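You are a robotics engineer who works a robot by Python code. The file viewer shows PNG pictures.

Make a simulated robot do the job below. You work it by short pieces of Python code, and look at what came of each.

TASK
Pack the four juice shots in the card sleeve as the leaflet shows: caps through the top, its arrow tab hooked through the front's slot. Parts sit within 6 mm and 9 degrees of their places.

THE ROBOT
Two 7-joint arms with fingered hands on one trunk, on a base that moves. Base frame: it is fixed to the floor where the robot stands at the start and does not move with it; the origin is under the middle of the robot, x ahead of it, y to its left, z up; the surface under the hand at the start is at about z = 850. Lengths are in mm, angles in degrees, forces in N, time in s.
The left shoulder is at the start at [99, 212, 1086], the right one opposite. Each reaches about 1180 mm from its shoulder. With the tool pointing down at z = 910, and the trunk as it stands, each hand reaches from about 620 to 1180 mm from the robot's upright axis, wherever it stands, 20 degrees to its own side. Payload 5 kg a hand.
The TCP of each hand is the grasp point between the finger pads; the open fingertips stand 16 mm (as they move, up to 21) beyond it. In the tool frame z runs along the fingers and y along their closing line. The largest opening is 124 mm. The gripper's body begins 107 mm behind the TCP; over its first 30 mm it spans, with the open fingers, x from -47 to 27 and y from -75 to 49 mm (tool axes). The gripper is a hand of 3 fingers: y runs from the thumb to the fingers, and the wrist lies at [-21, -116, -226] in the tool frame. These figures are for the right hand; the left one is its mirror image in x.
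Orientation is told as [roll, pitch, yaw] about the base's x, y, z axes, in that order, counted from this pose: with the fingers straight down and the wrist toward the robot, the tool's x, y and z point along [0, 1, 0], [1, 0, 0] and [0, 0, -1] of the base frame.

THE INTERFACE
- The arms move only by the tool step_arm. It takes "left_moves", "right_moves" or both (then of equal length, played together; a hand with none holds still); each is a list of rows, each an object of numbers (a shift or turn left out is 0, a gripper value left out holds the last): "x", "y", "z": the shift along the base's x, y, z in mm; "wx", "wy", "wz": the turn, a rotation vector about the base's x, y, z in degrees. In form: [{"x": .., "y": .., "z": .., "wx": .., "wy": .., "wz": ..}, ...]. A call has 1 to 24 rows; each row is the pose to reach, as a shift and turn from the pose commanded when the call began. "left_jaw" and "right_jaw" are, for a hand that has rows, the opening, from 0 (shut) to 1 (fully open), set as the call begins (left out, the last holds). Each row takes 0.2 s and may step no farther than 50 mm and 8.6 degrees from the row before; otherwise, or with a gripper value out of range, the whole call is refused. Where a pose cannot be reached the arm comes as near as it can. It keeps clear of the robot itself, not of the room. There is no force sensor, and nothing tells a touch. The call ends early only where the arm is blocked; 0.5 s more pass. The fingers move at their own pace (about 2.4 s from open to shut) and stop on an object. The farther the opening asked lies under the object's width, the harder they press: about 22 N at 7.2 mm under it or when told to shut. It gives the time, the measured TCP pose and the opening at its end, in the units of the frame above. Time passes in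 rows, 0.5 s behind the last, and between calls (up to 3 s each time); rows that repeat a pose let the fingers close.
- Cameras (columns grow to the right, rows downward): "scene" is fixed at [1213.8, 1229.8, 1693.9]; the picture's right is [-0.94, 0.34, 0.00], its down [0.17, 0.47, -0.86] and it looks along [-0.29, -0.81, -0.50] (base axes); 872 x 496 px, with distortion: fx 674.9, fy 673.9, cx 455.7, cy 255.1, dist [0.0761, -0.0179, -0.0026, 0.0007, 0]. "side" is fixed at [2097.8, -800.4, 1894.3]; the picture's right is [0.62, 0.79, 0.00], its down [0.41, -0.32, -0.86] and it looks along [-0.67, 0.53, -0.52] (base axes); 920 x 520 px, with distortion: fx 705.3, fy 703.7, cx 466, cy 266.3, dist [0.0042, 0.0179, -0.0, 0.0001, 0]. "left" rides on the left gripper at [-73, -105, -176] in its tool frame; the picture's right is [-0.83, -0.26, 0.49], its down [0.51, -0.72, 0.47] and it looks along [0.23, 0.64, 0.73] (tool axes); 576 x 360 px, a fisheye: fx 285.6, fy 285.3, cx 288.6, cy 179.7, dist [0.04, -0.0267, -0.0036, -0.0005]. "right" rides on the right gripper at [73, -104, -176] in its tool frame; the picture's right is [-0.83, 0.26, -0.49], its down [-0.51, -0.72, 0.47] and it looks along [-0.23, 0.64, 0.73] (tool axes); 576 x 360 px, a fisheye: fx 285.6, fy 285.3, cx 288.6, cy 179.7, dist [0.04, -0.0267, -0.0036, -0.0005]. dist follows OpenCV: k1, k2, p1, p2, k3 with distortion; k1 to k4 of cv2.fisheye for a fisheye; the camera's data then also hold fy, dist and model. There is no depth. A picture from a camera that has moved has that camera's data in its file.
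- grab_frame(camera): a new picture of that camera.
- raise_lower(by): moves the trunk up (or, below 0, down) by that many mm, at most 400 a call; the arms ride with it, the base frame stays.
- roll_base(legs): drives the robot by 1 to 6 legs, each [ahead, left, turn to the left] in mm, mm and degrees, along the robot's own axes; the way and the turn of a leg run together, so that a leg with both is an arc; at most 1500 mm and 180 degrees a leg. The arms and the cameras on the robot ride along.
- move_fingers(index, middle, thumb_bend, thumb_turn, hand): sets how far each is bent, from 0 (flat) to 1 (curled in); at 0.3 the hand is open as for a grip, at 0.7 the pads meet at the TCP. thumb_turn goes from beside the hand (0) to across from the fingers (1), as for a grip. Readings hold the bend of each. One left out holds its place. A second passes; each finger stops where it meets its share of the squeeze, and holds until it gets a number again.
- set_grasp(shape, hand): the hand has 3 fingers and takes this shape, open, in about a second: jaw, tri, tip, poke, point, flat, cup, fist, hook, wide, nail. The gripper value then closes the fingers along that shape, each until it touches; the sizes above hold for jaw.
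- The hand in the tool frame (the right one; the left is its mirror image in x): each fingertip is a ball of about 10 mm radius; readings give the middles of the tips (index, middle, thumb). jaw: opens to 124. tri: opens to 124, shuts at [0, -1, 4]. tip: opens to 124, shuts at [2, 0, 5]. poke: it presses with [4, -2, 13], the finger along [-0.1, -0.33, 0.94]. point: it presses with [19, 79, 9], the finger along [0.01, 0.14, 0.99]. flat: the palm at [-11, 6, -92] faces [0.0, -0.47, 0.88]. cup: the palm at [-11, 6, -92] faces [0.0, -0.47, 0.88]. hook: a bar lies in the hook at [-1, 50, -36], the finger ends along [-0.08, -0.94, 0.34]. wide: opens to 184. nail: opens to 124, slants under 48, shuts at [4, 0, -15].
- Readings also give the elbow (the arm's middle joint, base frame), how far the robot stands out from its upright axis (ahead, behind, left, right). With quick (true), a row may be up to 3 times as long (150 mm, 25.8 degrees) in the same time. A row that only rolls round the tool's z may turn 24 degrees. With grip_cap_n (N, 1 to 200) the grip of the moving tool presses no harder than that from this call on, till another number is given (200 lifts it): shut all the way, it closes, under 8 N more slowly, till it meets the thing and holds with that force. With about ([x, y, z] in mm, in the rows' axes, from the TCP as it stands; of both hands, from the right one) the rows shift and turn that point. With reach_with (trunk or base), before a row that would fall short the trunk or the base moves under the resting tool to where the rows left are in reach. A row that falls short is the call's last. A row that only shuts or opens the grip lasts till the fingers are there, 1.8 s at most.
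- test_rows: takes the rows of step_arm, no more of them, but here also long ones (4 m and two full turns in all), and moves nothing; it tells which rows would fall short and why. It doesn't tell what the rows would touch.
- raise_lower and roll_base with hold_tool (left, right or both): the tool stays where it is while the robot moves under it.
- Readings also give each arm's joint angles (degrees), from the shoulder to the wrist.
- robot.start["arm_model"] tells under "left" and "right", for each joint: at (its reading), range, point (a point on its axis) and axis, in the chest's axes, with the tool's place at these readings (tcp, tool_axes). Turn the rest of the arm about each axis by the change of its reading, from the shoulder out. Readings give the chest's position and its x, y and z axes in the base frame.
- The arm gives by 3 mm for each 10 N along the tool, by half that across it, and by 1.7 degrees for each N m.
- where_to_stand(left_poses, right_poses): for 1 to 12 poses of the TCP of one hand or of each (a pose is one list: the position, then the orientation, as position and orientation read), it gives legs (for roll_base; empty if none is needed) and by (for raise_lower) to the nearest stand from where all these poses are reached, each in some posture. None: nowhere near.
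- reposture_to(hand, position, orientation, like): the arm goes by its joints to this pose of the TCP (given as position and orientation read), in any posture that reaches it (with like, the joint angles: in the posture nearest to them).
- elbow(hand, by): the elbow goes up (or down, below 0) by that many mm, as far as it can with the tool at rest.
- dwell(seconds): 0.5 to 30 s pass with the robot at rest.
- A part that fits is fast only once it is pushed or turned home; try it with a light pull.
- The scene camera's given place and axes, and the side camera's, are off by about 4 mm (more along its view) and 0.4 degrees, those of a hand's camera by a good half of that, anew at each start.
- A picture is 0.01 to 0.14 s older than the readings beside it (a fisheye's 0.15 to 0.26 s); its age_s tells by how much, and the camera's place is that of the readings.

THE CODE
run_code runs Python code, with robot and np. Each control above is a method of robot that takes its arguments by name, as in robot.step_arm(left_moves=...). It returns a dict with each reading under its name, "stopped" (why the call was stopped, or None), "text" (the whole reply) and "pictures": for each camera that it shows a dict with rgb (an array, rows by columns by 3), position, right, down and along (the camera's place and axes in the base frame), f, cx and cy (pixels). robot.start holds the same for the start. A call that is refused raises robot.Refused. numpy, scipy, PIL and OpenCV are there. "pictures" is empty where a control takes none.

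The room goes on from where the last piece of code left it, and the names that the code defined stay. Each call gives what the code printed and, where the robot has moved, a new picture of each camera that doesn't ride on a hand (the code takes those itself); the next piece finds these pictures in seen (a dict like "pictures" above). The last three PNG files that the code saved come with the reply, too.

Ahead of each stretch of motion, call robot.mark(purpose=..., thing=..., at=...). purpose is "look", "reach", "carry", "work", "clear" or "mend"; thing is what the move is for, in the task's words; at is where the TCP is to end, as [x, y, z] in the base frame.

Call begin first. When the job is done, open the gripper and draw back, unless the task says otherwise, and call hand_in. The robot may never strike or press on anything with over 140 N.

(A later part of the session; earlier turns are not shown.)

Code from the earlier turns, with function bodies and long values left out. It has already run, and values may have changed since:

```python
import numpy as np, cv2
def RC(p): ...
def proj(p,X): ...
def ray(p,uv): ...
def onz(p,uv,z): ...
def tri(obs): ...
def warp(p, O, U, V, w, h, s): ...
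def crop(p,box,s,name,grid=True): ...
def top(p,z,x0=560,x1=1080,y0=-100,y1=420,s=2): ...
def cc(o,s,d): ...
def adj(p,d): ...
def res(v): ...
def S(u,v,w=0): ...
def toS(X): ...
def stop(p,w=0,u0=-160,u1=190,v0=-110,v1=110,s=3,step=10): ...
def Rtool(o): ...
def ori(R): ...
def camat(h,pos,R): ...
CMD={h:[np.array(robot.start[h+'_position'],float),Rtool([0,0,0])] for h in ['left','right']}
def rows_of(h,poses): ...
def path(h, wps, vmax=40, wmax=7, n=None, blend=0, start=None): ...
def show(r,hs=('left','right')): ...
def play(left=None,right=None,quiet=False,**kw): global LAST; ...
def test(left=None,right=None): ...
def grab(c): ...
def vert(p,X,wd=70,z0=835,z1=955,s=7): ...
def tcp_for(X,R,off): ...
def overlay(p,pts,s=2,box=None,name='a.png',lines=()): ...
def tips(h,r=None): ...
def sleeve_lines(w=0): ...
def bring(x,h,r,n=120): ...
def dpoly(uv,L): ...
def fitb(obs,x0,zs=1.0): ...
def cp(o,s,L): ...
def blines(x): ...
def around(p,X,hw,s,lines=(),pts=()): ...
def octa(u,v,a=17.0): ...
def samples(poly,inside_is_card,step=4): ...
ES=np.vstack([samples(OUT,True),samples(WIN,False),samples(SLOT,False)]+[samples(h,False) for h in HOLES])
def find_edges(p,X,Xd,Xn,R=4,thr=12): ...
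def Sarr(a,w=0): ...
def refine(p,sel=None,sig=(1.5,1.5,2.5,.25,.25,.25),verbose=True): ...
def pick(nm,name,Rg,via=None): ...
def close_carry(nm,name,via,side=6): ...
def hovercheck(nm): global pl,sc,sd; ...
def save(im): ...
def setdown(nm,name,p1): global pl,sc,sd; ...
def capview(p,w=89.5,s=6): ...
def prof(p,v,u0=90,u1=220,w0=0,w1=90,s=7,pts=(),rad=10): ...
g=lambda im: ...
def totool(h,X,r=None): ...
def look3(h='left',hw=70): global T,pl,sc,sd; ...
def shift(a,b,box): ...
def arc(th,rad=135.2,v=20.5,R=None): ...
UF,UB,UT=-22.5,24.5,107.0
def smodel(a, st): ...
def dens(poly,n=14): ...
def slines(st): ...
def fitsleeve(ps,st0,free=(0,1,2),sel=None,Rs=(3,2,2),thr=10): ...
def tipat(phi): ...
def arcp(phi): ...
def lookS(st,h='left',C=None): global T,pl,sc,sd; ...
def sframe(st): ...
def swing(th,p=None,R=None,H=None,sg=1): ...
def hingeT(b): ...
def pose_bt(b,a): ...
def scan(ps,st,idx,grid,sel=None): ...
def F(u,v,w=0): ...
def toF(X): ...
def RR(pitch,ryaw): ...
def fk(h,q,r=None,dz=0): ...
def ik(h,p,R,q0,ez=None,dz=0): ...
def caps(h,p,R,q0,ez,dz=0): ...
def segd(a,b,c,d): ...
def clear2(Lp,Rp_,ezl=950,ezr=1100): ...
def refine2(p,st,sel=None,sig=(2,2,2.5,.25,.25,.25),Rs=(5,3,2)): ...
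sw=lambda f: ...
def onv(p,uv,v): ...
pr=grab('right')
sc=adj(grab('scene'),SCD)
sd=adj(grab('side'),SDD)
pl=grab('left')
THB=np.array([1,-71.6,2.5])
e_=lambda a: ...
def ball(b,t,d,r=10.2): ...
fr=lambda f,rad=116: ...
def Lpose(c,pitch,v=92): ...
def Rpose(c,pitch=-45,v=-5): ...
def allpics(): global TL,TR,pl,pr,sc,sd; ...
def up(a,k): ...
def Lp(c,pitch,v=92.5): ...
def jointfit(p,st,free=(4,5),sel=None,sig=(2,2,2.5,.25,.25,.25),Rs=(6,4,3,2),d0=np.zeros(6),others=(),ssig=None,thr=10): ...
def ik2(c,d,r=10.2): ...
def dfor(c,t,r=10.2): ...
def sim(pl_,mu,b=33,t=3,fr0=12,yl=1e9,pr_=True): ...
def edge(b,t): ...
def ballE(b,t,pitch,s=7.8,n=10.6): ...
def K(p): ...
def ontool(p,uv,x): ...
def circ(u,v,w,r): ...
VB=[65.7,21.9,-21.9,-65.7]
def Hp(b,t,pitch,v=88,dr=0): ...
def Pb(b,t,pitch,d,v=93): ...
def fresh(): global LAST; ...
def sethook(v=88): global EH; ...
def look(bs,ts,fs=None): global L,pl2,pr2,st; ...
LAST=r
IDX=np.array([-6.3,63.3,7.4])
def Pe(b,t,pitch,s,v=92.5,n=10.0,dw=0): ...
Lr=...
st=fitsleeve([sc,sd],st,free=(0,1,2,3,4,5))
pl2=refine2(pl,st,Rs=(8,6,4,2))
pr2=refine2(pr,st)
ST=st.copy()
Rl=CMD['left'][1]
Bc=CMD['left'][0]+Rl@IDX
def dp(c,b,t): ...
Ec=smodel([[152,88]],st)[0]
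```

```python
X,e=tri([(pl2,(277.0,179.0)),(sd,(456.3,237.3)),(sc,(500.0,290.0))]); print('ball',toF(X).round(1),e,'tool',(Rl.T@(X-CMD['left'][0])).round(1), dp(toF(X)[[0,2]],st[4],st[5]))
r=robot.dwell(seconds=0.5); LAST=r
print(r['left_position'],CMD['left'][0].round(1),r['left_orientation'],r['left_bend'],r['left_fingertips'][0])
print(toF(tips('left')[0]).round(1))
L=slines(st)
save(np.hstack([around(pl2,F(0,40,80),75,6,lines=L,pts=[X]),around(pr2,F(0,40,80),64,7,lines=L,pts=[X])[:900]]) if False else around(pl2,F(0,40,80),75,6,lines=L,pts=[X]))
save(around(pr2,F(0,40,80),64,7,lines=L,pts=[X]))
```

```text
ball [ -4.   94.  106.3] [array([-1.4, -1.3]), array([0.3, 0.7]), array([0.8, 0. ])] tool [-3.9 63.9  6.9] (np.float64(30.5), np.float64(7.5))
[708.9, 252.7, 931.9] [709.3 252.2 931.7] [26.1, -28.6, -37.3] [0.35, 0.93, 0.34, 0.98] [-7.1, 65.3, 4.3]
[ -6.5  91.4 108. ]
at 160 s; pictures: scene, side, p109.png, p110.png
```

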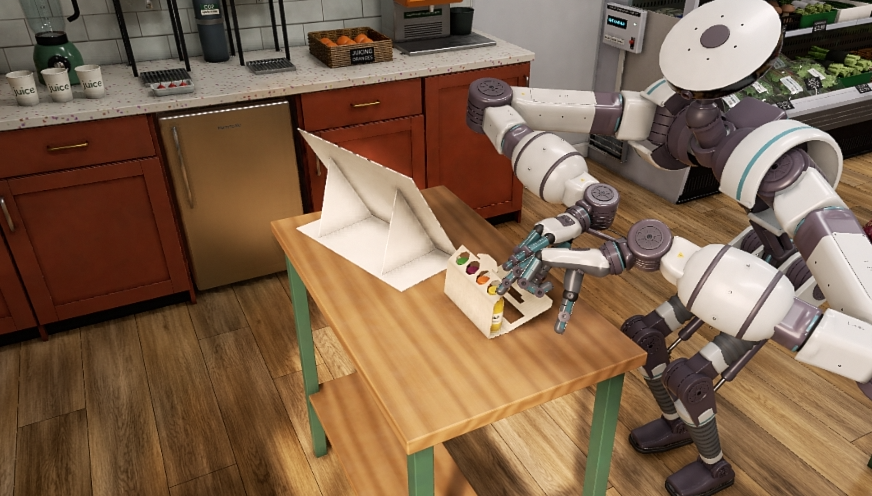

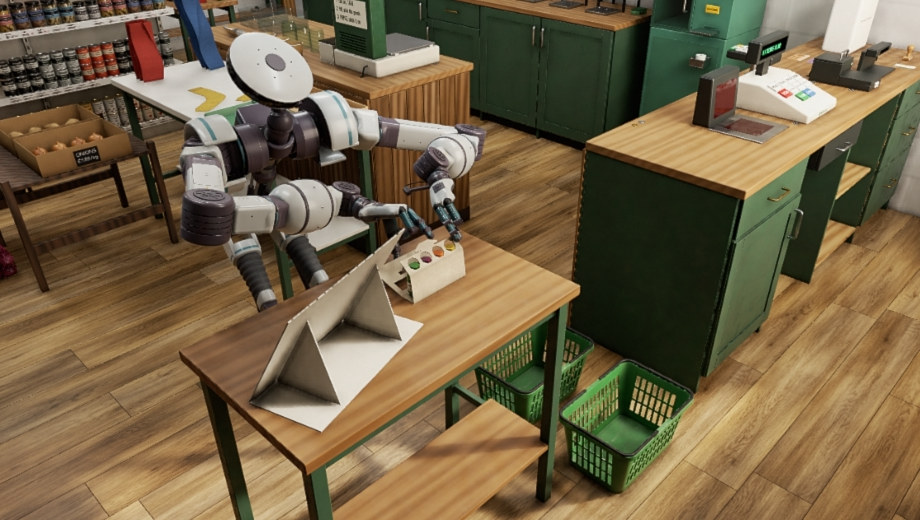

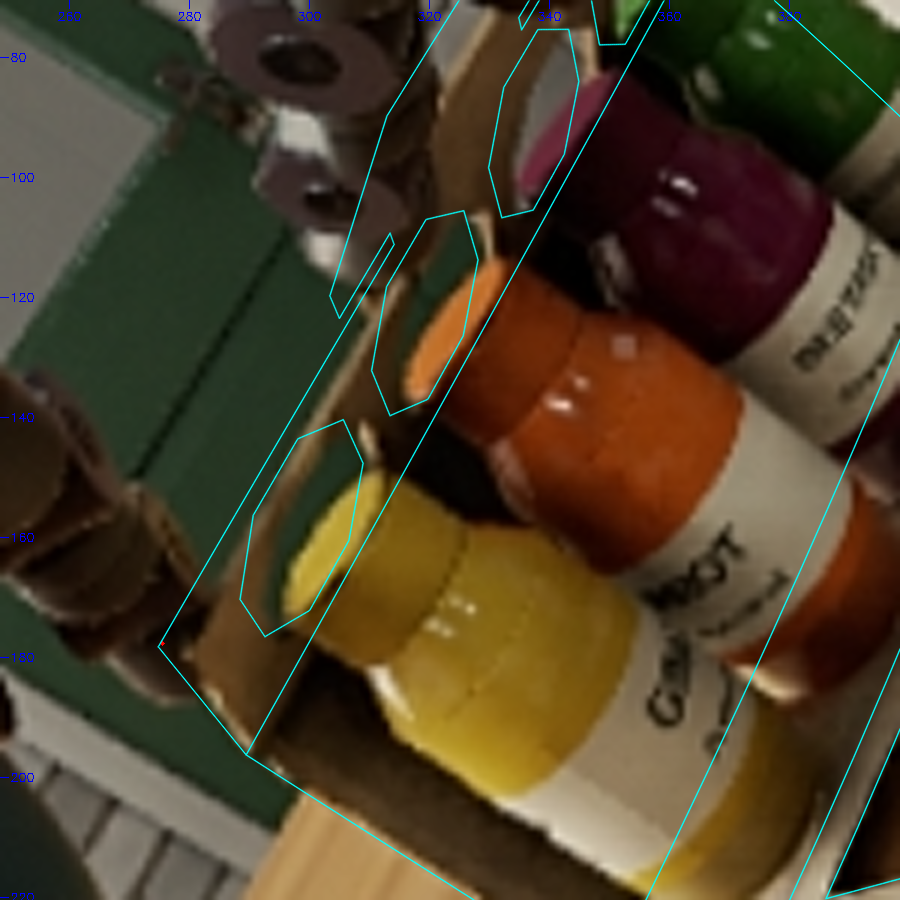

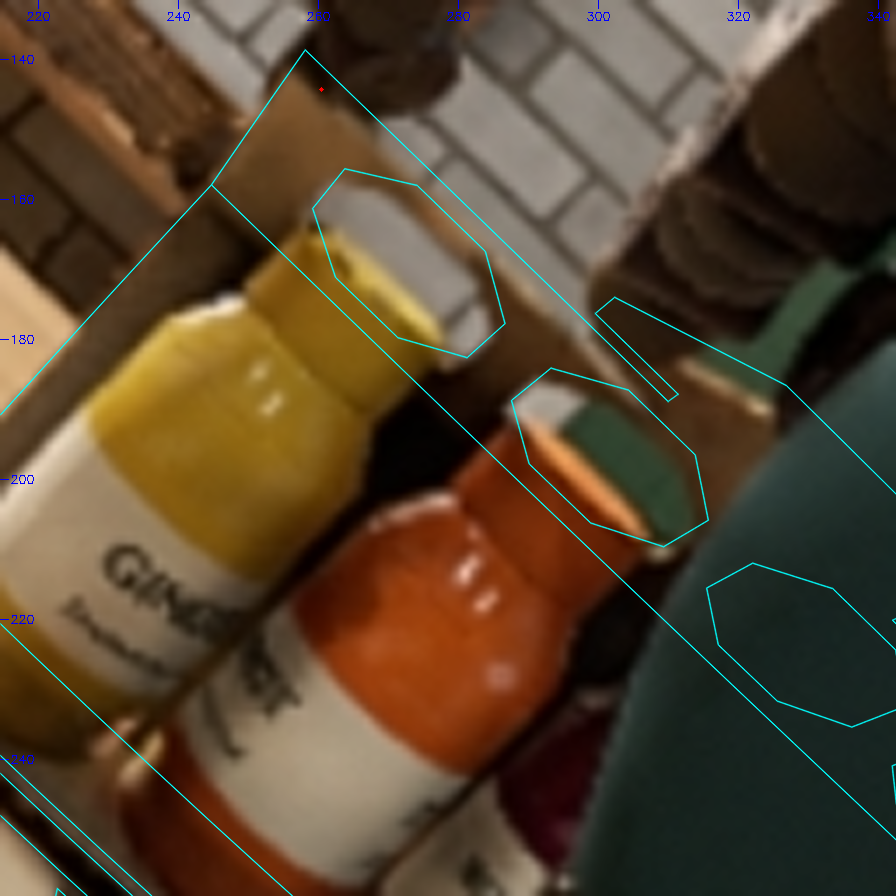

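```python
def fitall(st0,ts=None,fs=None,bs=None,verbose=True):
    global pl2,pr2,st,L
    s=np.array(st0,float)
    if bs is not None: s=scan([sc,sd],s,(4,5),[(b,t) for b in bs for t in ts[::3]],sel=ES[:,0]>UB)
    if fs is not None: s=scan([sc,sd,pr],s,(3,),[(f,) for f in fs],sel=ES[:,0]<UF)
    s=fitsleeve([sc,sd],s,free=(0,1,2,3,4,5))
    m=ES[:,0]<=UT
    pl2=refine2(pl,s,sel=m,Rs=(8,6,4,2)); pr2=refine2(pr,s,sel=m)
    if ts is not None: s=scan([pl2,pr2,sc,sd],s,(5,),[(t,) for t in ts],sel=ES[:,0]>UT)
    for i in range(2):
        s=fitsleeve([pl2,pr2,sc,sd],s,free=(3,4,5),Rs=(2,2))
        pl2=refine2(pl,s,Rs=(6,4,2)); pr2=refine2(pr,s)
    st=s; L=slines(s); return s
allpics()
fitall(st,ts=list(range(40,66)))
print(dp(toF(X)[[0,2]],st[4],st[5]))
C=[circ(0,v,89.5,13.8) for v in VB]
save(np.hstack([around(pl2,F(0,30,80),75,6,lines=L,pts=[X]),around(pr2,F(0,40,80),75,6,lines=L,pts=[X])]))
save(np.hstack([around(sc,F(0,30,70),45,10,lines=L),around(sd,F(10,20,70),45,10,lines=L)]))
```

```text
L idx [ -6.5  91.4 108. ] R thumb [-153.3   -2.8   24.7]
sleeve [-14.43  -0.42   1.5   14.73  98.35  43.1 ] [374, 356] 0.13
refine [ 0.13  3.85 -0.03 -0.13  0.1   0.1  -0.17] 235 0.15
refine [-2.4   0.04 -0.53  0.09 -0.39  0.02  0.04] 180 0.09
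[(np.int64(393), (44,)), (np.int64(384), (43,)), (np.int64(382), (45,)), (np.int64(369), (46,))]
sleeve [-14.43  -0.42   1.5   14.74  98.38  43.86] [281, 202, 374, 356] 0.13
refine [ 0.11  3.71 -0.07 -0.08  0.11  0.11 -0.17] 276 0.16
refine [-2.53  0.01 -0.38  0.11 -0.41  0.02  0.02] 196 0.12
sleeve [-14.43  -0.42   1.5   14.76  98.37  43.85] [282, 201, 374, 356] 0.13
refine [ 0.07  3.7  -0.04 -0.08  0.1   0.11 -0.17] 276 0.16
refine [-2.5  -0.05 -0.35  0.12 -0.41  0.02  0.02] 196 0.12
(np.float64(28.1), np.float64(9.4))
at 162 s; pictures: p111.png, p112.png
```

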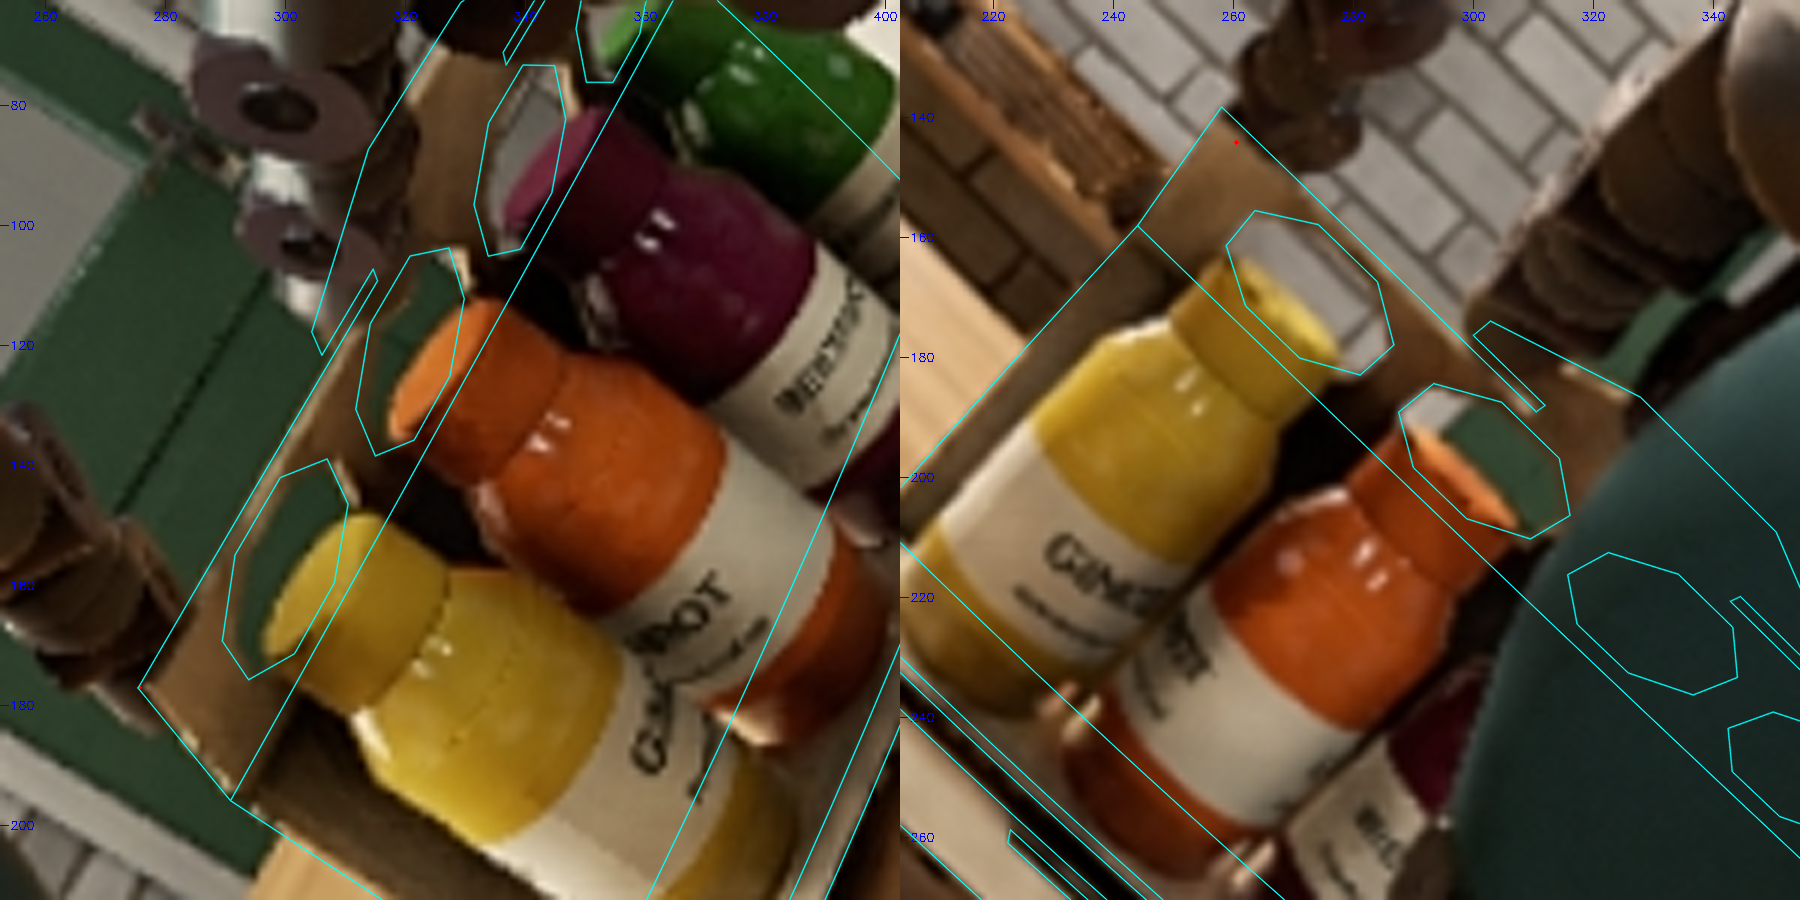

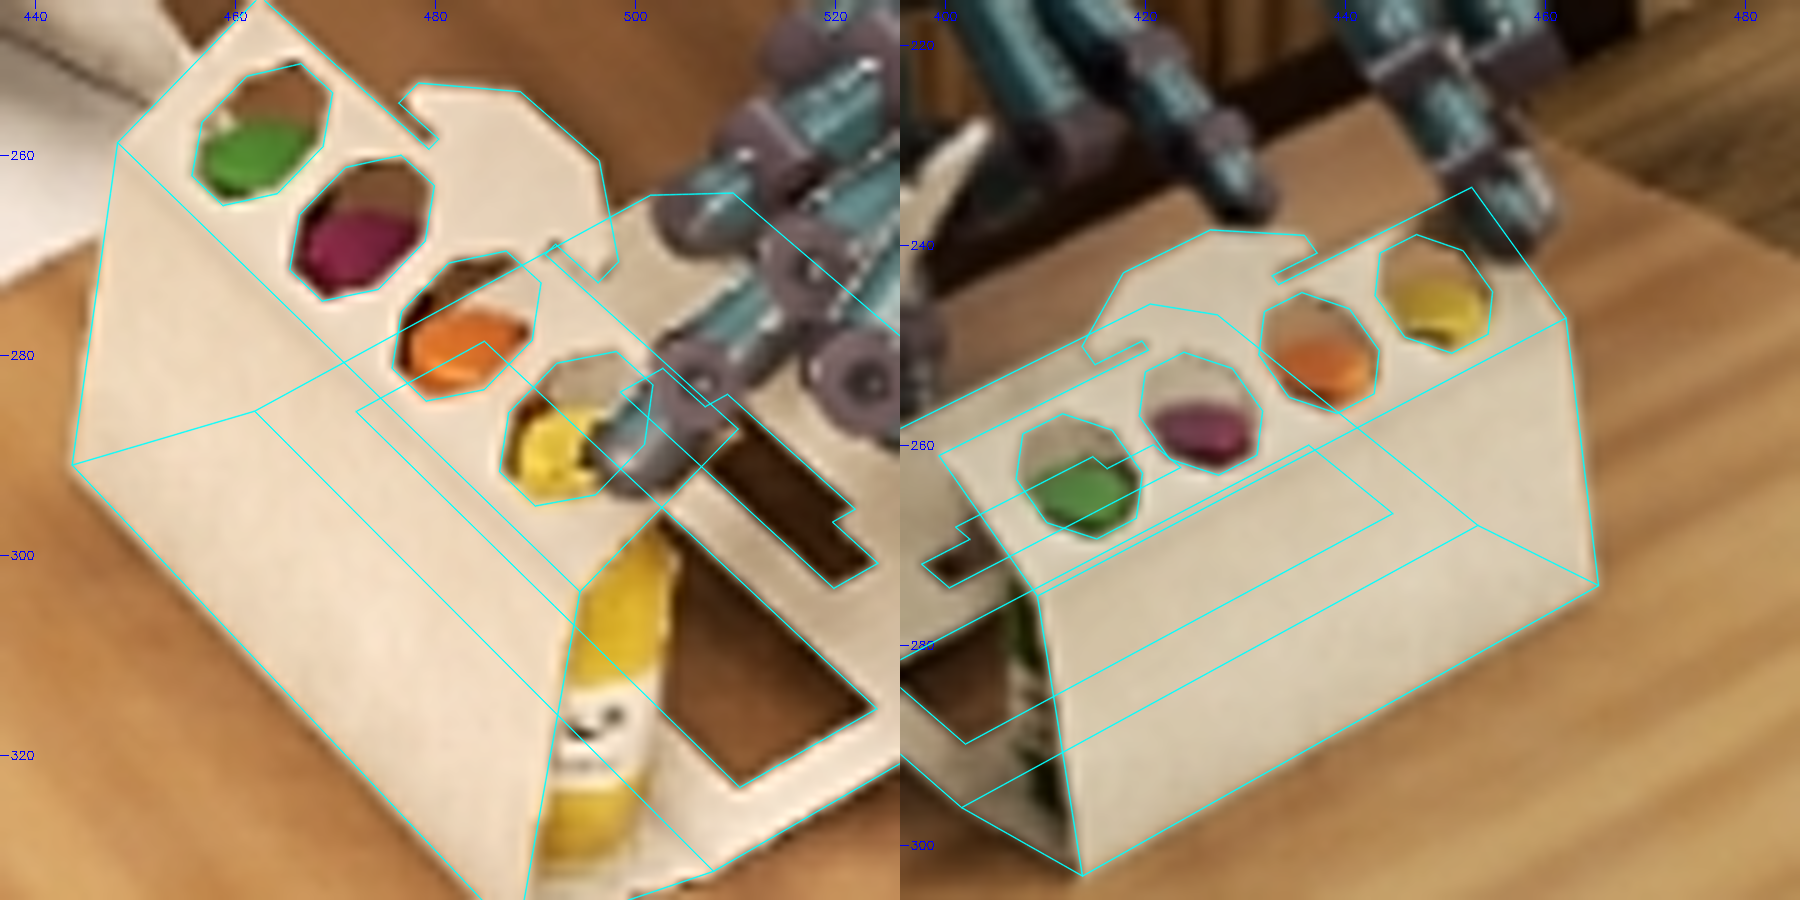

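```python
ST=st.copy(); O_,U_,V_=sframe(ST)
IDX=np.array([-4.5,63.8,7.0])
def bd(b,t,d,r=9.7):
    p=r if d<=45 else np.sqrt(r*r-(d-45)**2)
    return ball(b,t,d,r=p)
def Pd(b,t,d,pitch,v=90.5): return Lpose(bd(b,t,d),pitch,v)
print(toF(CMD['left'][0]+CMD['left'][1]@IDX).round(1))
seq=[(96.5,43.5,29.5,-38,93),(94.7,42.5,32,-38,92.5),(94.3,41.5,37,-38,91.5),(94.2,40.5,43,-38,91),(94.2,40,47.5,-38),(94.2,41,49.7,-38),(94,45,49.3,-38),(93.8,51,48.2,-38),(93.5,57,47,-38),(93.3,62,45.8,-38),(93.2,66,44.8,-38),(93.2,68,44.2,-38)]
Lr=[Pd(*a) for a in seq]
print([toF(p+R@IDX).round(1).tolist() for p,R in Lr])
print([clear2(P,CMD['right'])[0][0] for P in Lr[5::3]])
robot.mark(purpose='work',thing='top of the card sleeve',at=[float(x) for x in Lr[-1][0]])
play(left=Lr)
allpics()
fitall(st,ts=list(range(10,80)),bs=range(82,108,2))
def views():
    C=[circ(0,v,89.5,13.8) for v in VB]
    save(np.hstack([around(sc,F(-10,30,70),45,10,lines=L),around(sd,F(0,20,70),45,10,lines=L)]))
    save(np.hstack([around(pl2,F(0,30,80),90,5,lines=L+C),around(pr2,F(0,40,70),90,5,lines=L+C)]))
views()
```

```text
[ -4.1  93.5 105.9]
[[-1.2, 93.0, 108.4], [0.9, 92.5, 111.1], [-1.4, 91.5, 115.0], [-4.9, 91.0, 119.7], [-7.9, 90.5, 122.9], [-10.8, 90.5, 123.3], [-12.8, 90.5, 121.2], [-15.1, 90.5, 117.6], [-16.8, 90.5, 113.8], [-17.8, 90.5, 110.3], [-18.5, 90.5, 107.3], [-18.8, 90.5, 105.8]]
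[(59, 'palm', 'palm'), (54, 'palm', 'palm'), (52, 'palm', 'palm')]
t 165.3 stopped None
  left [694.1, 247.8, 932.8] [26.0, -28.6, -37.3] gap 123.6 err [-1.   0.8  1.1] j [77.3, 71.9, -39.5, 138.0, 29.2, -53.5, 32.8] tips [[-9.9, 66.2, 4.1], [12.1, -3.6, -57.2], [0.0, -71.9, 1.6]]
L idx [-22.7  85.9 108.4] R thumb [-153.3   -2.9   24.8]
[(np.int64(421), (94, 67)), (np.int64(421), (94, 64)), (np.int64(408), (96, 64)), (np.int64(390), (96, 67))]
sleeve [-14.54  -0.79   1.61  14.64  94.58  65.47] [363, 359] 0.13
refine [ 0.5   4.04  0.48 -0.23  0.12  0.04 -0.13] 233 0.13
refine [-2.15  0.56 -1.06  0.03 -0.39  0.    0.04] 176 0.15
[(np.int64(424), (65,)), (np.int64(424), (64,)), (np.int64(404), (66,)), (np.int64(404), (63,))]
sleeve [-14.54  -0.79   1.61  14.65  94.52  65.07] [302, 219, 364, 360] 0.13
refine [ 0.69  3.93  0.7  -0.2   0.14  0.02 -0.13] 301 0.15
refine [-2.87  0.6  -0.08  0.07 -0.5   0.01 -0.02] 209 0.17
sleeve [-14.54  -0.79   1.61  14.66  94.54  65.17] [304, 216, 364, 359] 0.13
refine [ 0.83  3.94  0.84 -0.19  0.16  0.03 -0.13] 300 0.15
refine [-3.07  0.56  0.22  0.09 -0.52  0.03 -0.02] 209 0.16
at 166 s; pictures: scene, side, p113.png, p114.png
```

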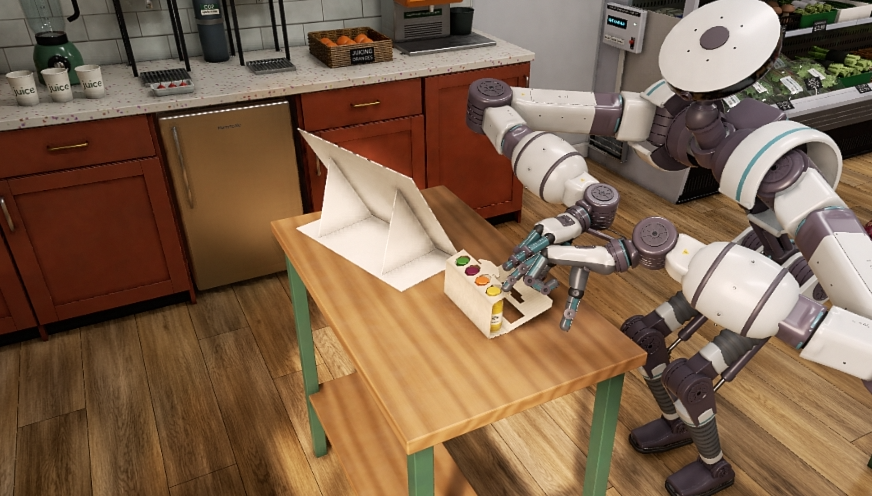

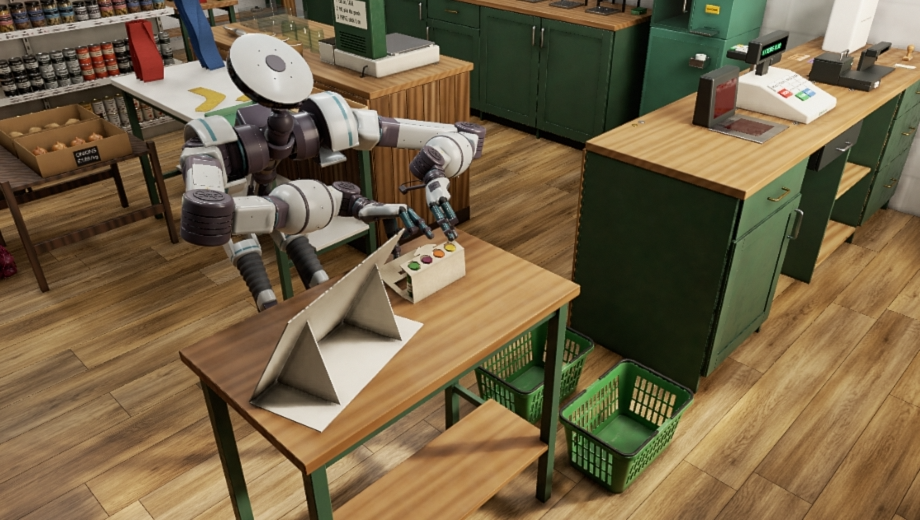

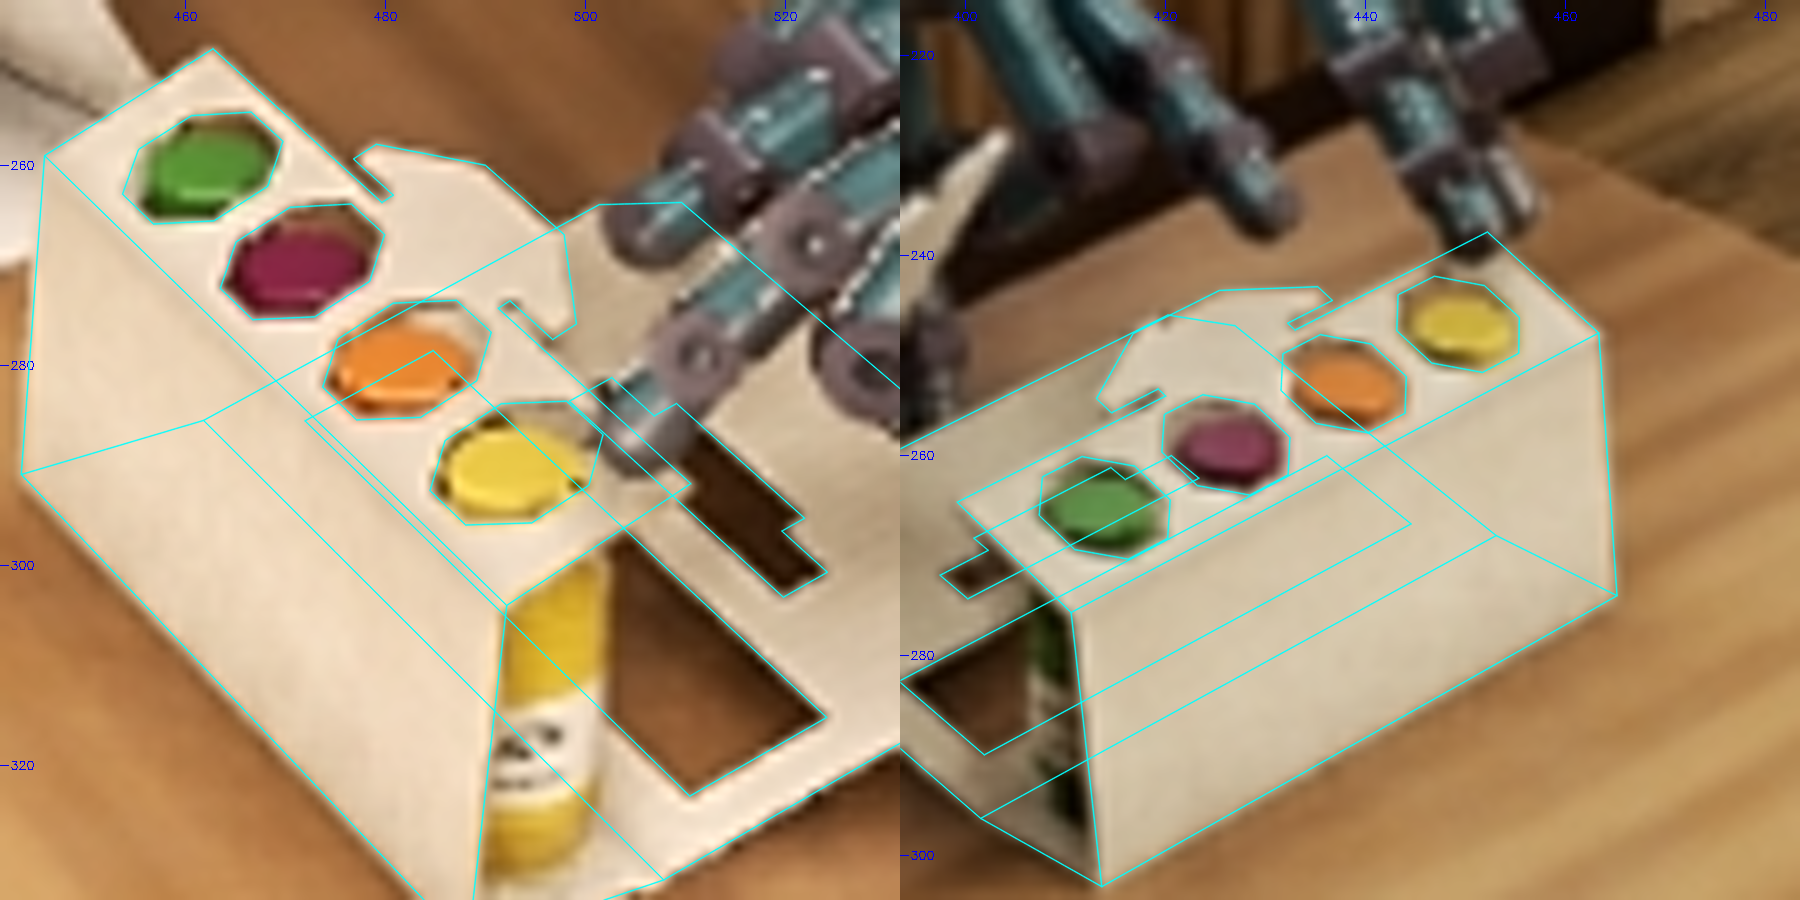

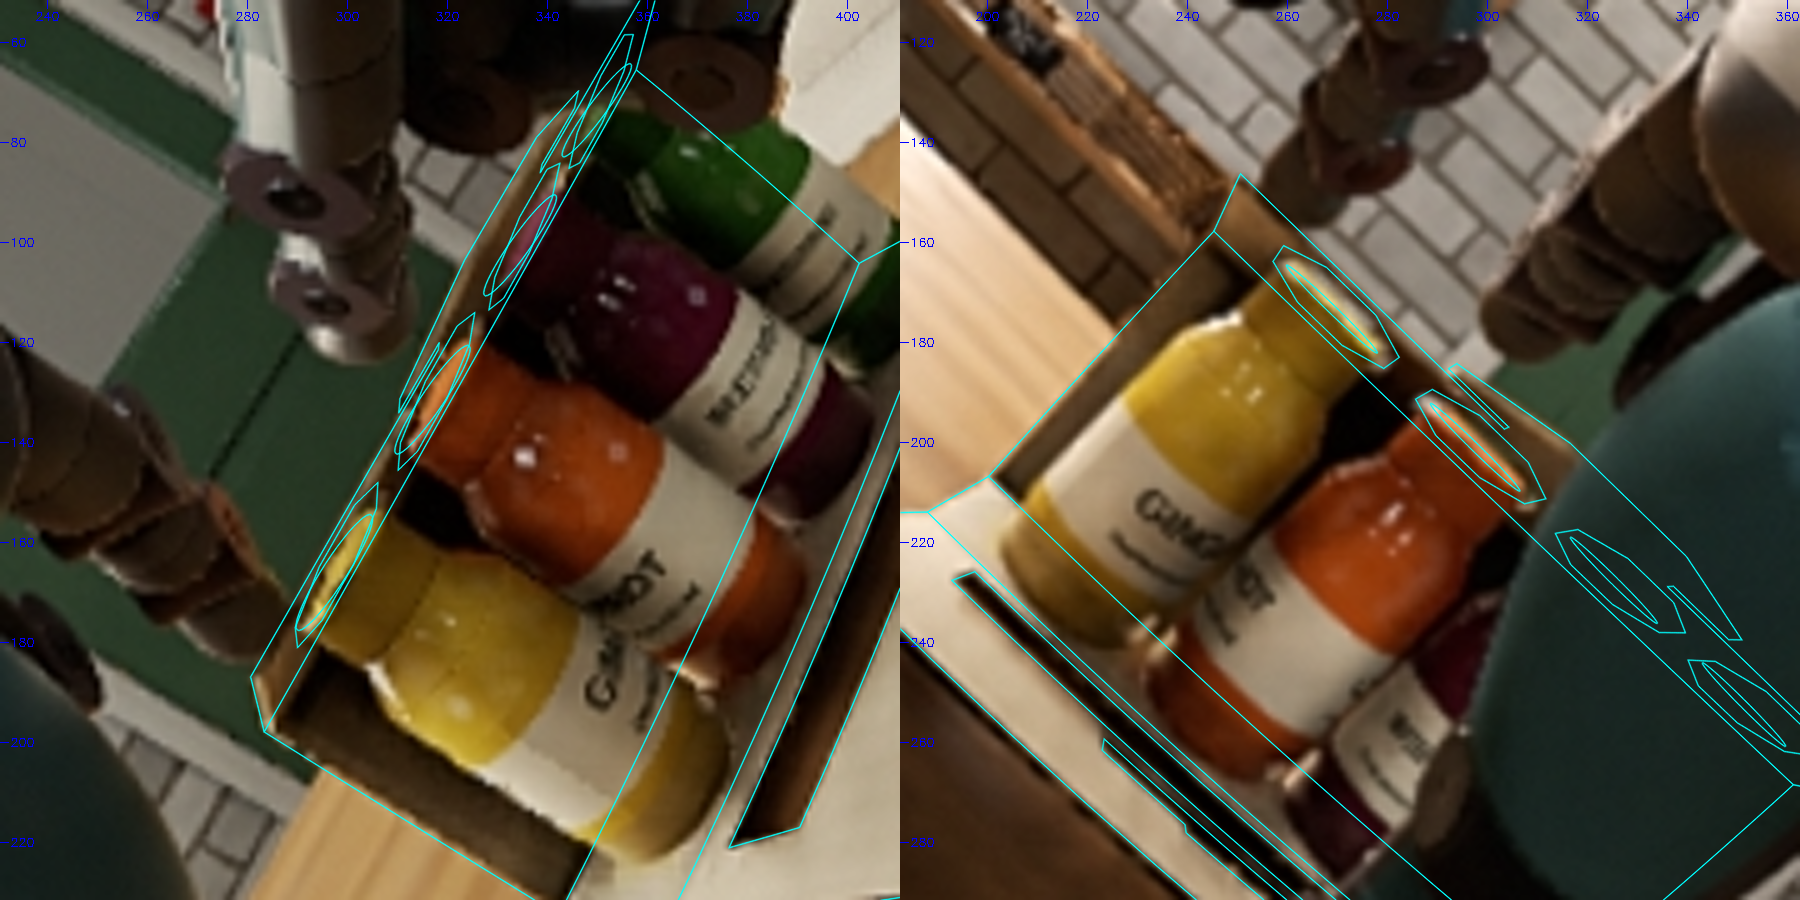

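```python
ST=st.copy(); O_,U_,V_=sframe(ST)
IDX=np.array([-5.8,64.8,6.5])
print(toF(CMD['left'][0]+CMD['left'][1]@IDX).round(1))
def Pd(b,t,d,pitch,v=92.5): return Lpose(bd(b,t,d,r=9.3),pitch,v)
seq=[(94.3,67,42.5,-37,89.5),(94,70,39,-35,90.5),(93.7,73,35.5,-32,91.7),(93.4,76,32.5,-29),(93.2,79,30.5,-26),(93,82,29,-22),(92.9,84,28,-19)]
Lr=[Pd(*a) for a in seq]
print([toF(p+R@IDX).round(1).tolist() for p,R in Lr])
robot.mark(purpose='work',thing='top of the card sleeve over the caps',at=[float(x) for x in Lr[-1][0]])
play(left=Lr)
allpics()
fitall(st,ts=list(range(50,98)),bs=range(84,104,2))
views()
```

```text
[-18.9  89.3 106.2]
[[-19.0, 89.5, 104.7], [-16.2, 90.5, 102.0], [-13.2, 91.7, 99.5], [-10.6, 92.5, 97.5], [-9.1, 92.5, 95.7], [-7.9, 92.5, 94.2], [-7.1, 92.5, 93.2]]
t 167.6 stopped None
  left [700.1, 251.0, 934.7] [12.4, -14.7, -32.4] gap 123.1 err [-0.8 -0.2  1.5] j [88.2, 67.3, -40.8, 129.6, 56.6, -65.3, 22.5] tips [[-9.7, 65.9, 3.7], [12.1, -3.6, -57.2], [0.0, -71.9, 1.6]]
L idx [-10.5  88.7  96.9] R thumb [-153.2   -2.1   24.9]
[(np.int64(397), (94, 80)), (np.int64(366), (94, 83)), (np.int64(366), (92, 80)), (np.int64(362), (96, 80))]
sleeve [-14.    -0.65   1.44  14.62  94.37  80.06] [373, 342] 0.13
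refine [ 0.41  2.48  1.61 -0.14  0.13 -0.03 -0.22] 240 0.12
refine [-1.78  1.54 -0.49 -0.08 -0.33 -0.01  0.05] 181 0.11
[(np.int64(416), (79,)), (np.int64(398), (78,)), (np.int64(396), (80,)), (np.int64(388), (81,))]
sleeve [-14.    -0.65   1.44  14.62  94.12  79.3 ] [326, 229, 375, 345] 0.25
refine [ 0.32  2.32  1.5  -0.12  0.12 -0.06 -0.17] 318 0.17
refine [-1.71  1.39 -0.8  -0.07 -0.33 -0.01  0.12] 226 0.13
sleeve [-14.    -0.65   1.44  14.61  94.12  79.24] [325, 232, 375, 346] 0.25
refine [ 0.22  2.2   1.41 -0.09  0.11 -0.07 -0.17] 318 0.17
refine [-1.65  1.37 -0.95 -0.07 -0.33 -0.02  0.13] 226 0.13
at 168 s; pictures: scene, side, p115.png, p116.png
```

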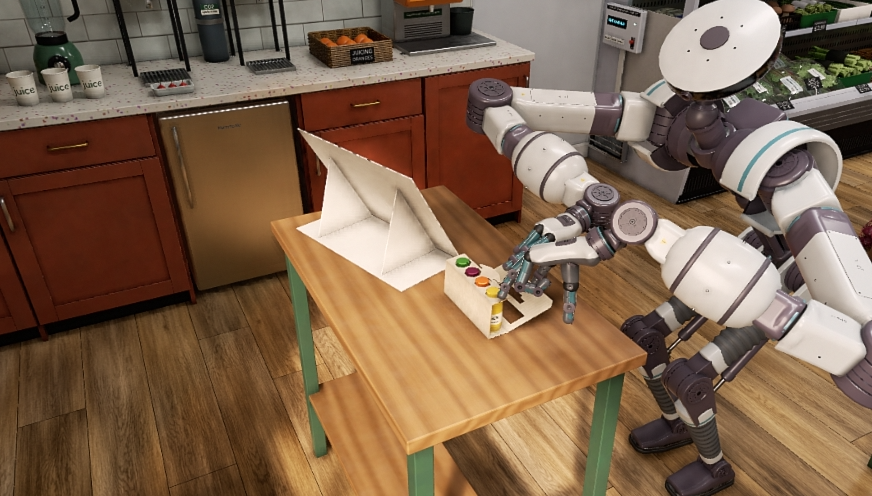

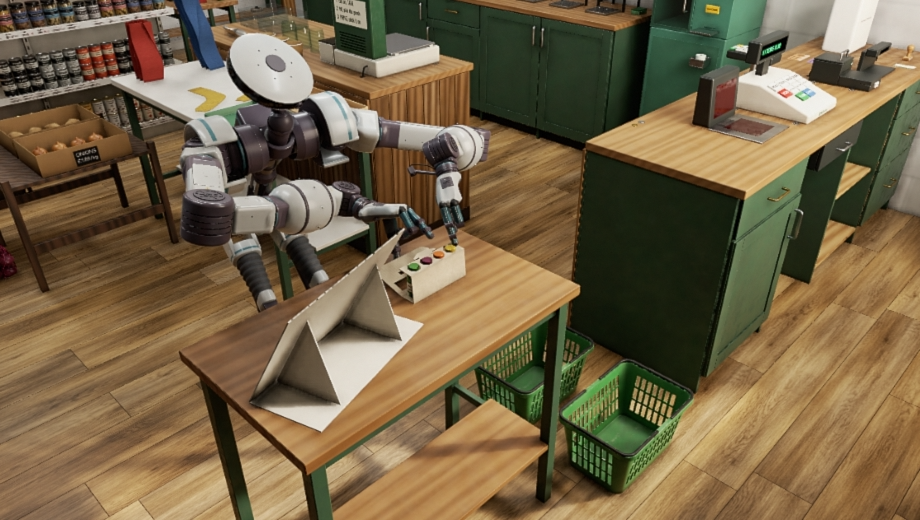

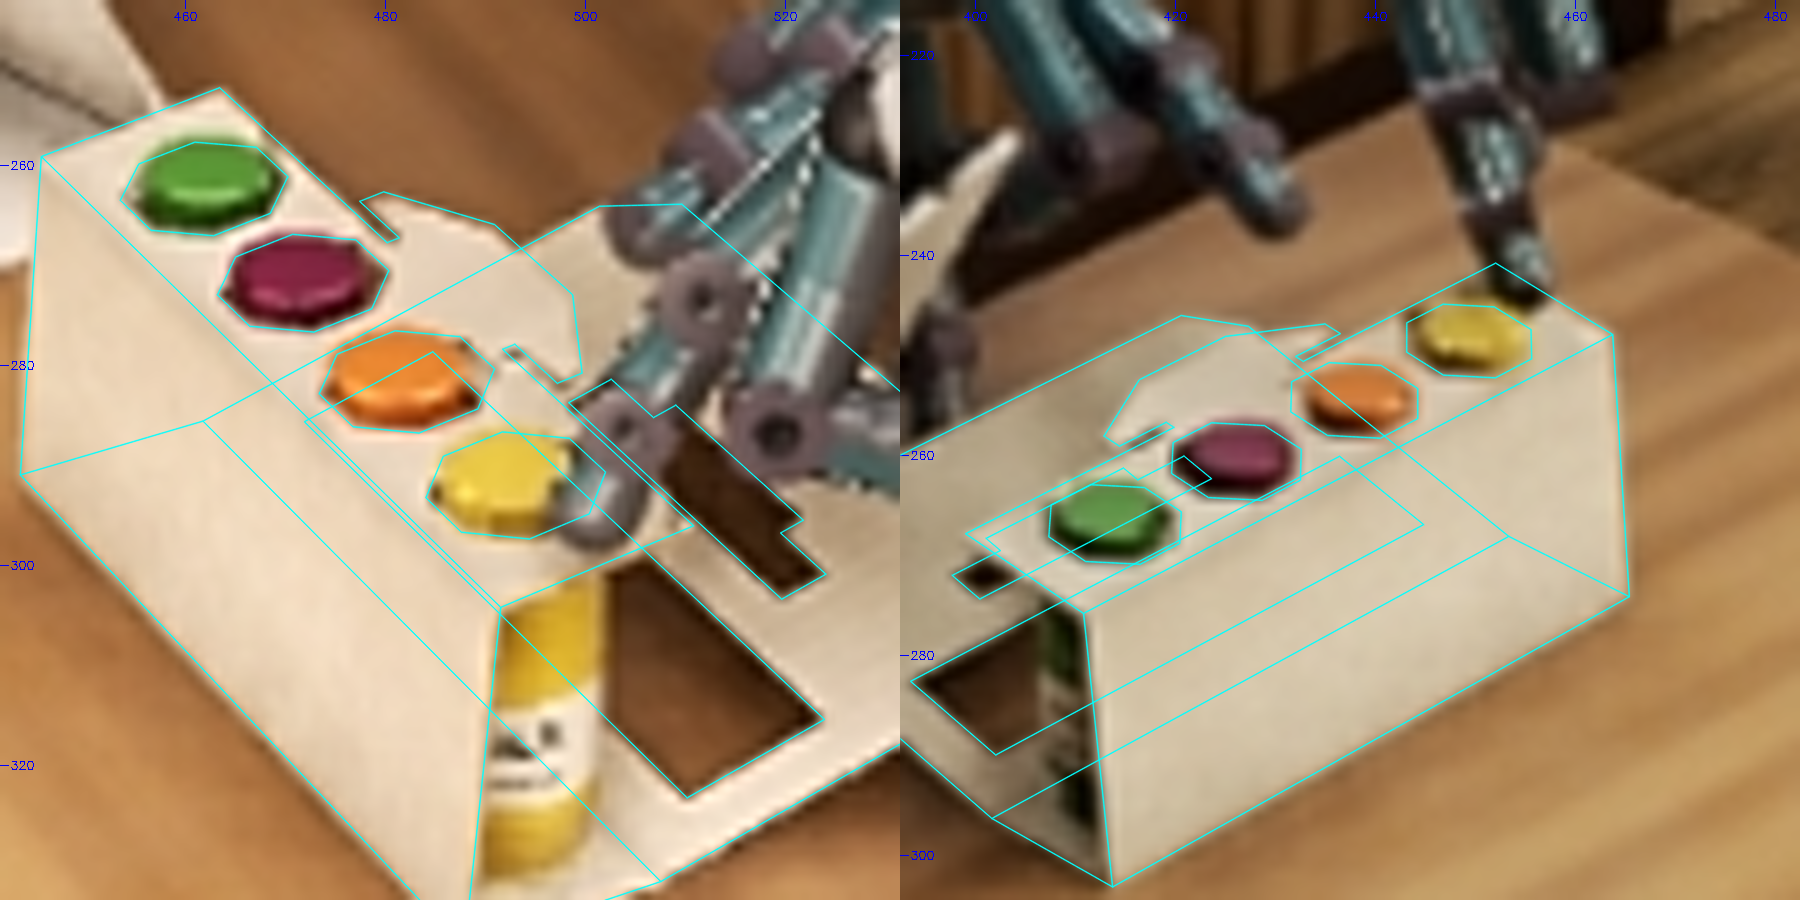

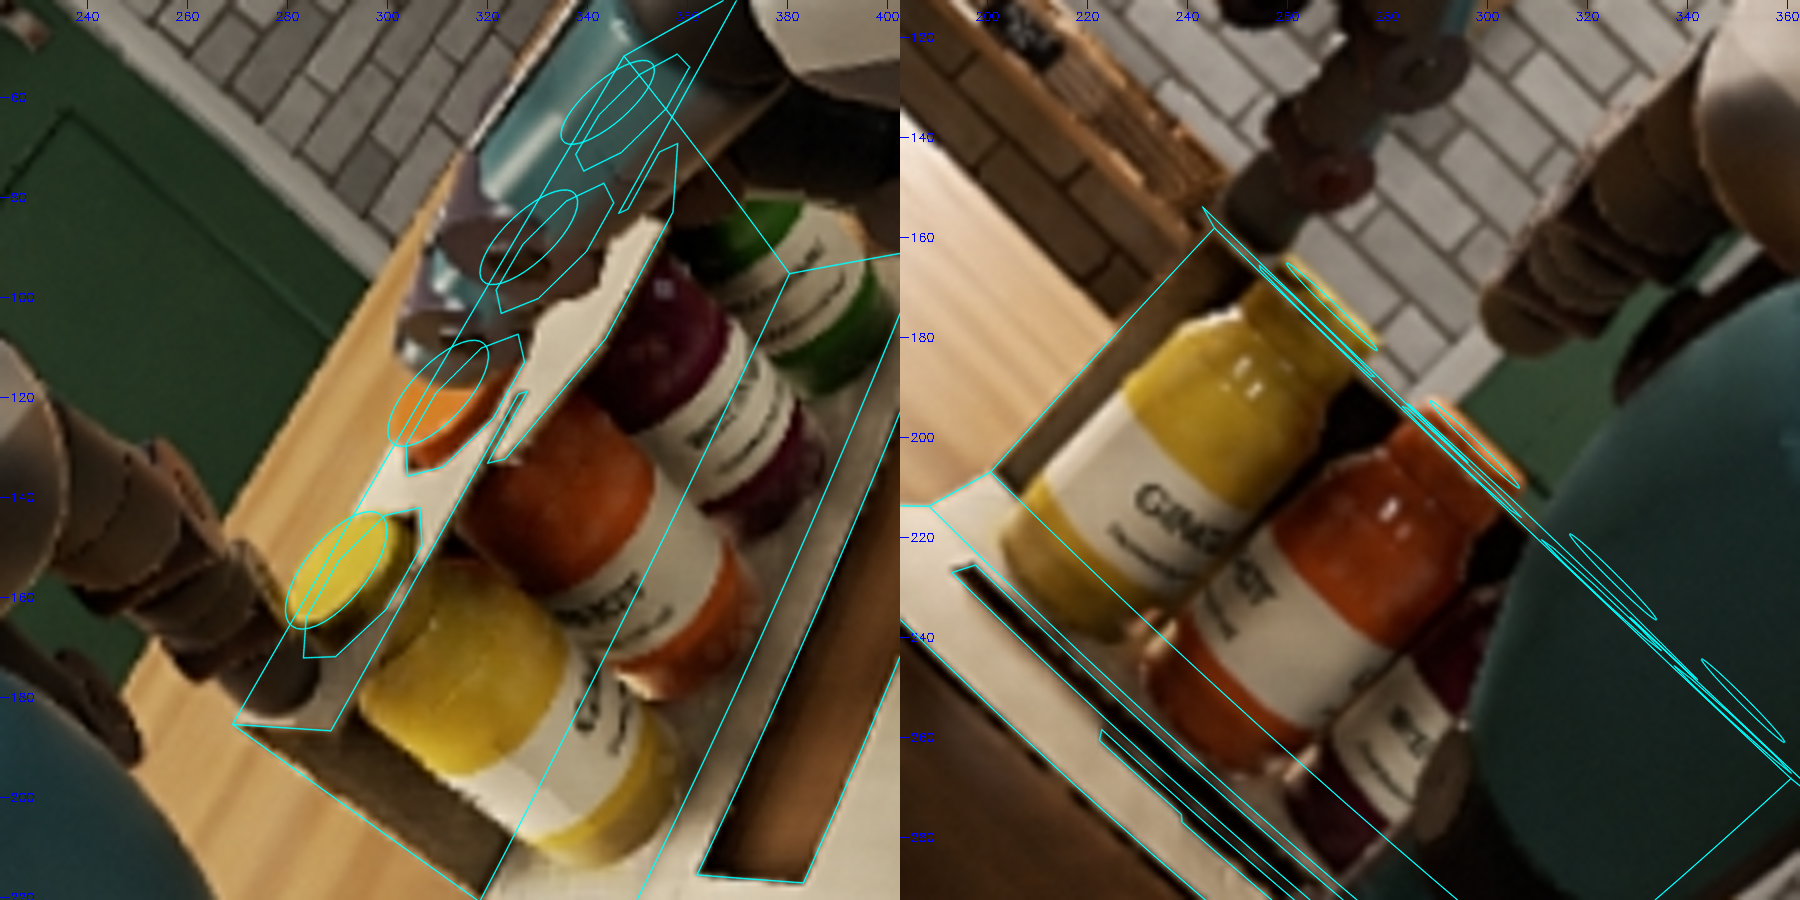

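```python
ST=st.copy(); O_,U_,V_=sframe(ST)
print('L',toF(CMD['left'][0]+CMD['left'][1]@IDX).round(1),'R',toF(CMD['right'][0]+CMD['right'][1]@THB).round(1), 'front edge',(np.array([UF,0])+123*e_(180-ST[3])).round(1))
Tb=tips('right')[2]
save(np.hstack([around(sd,Tb,25,12,lines=L,pts=[Tb]),g(around(pr2,Tb,50,6,lines=L,pts=[Tb])),g(around(pl2,Tb,50,6,lines=L,pts=[Tb]))]))
def Pd(b,t,d,pitch,v=94.3): return Lpose(bd(b,t,d,r=8.3),pitch,v)
seq=[(93.8,83,26.8,-16,93.3),(93.4,87.5,25.4,-12,94),(93,92,24,-8),(92.7,96,22.8,-4),(92.5,98.5,22,-2)]
Lr=[Pd(*a) for a in seq]
print([toF(p+R@IDX).round(1).tolist() for p,R in Lr])
def frp(f,rad,p=11): return np.array([UF,0])+rad*e_(180-f)+p*e_(270-f)
Rs_=[Rpose(frp(f,r_),v=-2) for f,r_ in ((22,126),(35,121),(50,118),(62,115),(75,113),(90,111))]
print(test(left=Lr+[Lr[-1]],right=Rs_))
for P in Rs_: print(clear2(Lr[-1],P))
```

```text
L [-7.9 92.4 93.2] R [-151.5   -1.8   24. ] front edge [-141.5   31. ]
[[-7.3, 93.3, 92.1], [-5.9, 94.0, 90.3], [-4.4, 94.3, 88.6], [-3.2, 94.3, 87.2], [-2.3, 94.3, 86.4]]
every row is in reach
left fingertips at the last pose, as now bent (base frame): [[759.0, 213.0, 937.0], [707.0, 266.0, 998.0], [644.0, 291.0, 937.0]]
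right fingertips at the last pose, as now bent (base frame): [[833.0, 168.0, 1057.0], [748.0, 122.0, 1051.0], [741.0, 115.0, 960.0]]
([(100, 'palm', 'palm'), (108, 'cam', 'palm')], [90.0, 58.0, -34.0, 119.0, 71.0, -83.0, 17.0], np.float64(0.0), [129.0, 25.0, -102.0, 132.0, 3.0, -88.0, 88.0], np.float64(0.0))
([(89, 'palm', 'palm'), (102, 'cam', 'palm')], [90.0, 58.0, -34.0, 119.0, 71.0, -83.0, 17.0], np.float64(0.0), [129.0, 26.0, -98.0, 131.0, 6.0, -86.0, 85.0], np.float64(0.0))
([(80, 'palm', 'palm'), (102, 'cam', 'palm')], [90.0, 58.0, -34.0, 119.0, 71.0, -83.0, 17.0], np.float64(0.0), [129.0, 26.0, -95.0, 128.0, 8.0, -83.0, 82.0], np.float64(0.0))
([(73, 'palm', 'palm'), (94, 'cam', 'cam')], [90.0, 58.0, -34.0, 119.0, 71.0, -83.0, 17.0], np.float64(0.0), [128.0, 26.0, -93.0, 126.0, 9.0, -81.0, 80.0], np.float64(0.0))
([(68, 'palm', 'palm'), (78, 'cam', 'cam')], [90.0, 58.0, -34.0, 119.0, 71.0, -83.0, 17.0], np.float64(0.0), [128.0, 26.0, -91.0, 122.0, 10.0, -78.0, 78.0], np.float64(0.0))
([(65, 'palm', 'palm'), (67, 'cam', 'cam')], [90.0, 58.0, -34.0, 119.0, 71.0, -83.0, 17.0], np.float64(0.0), [128.0, 26.0, -91.0, 118.0, 11.0, -75.0, 77.0], np.float64(0.0))
at 170 s; pictures: scene, side, p117.png
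```

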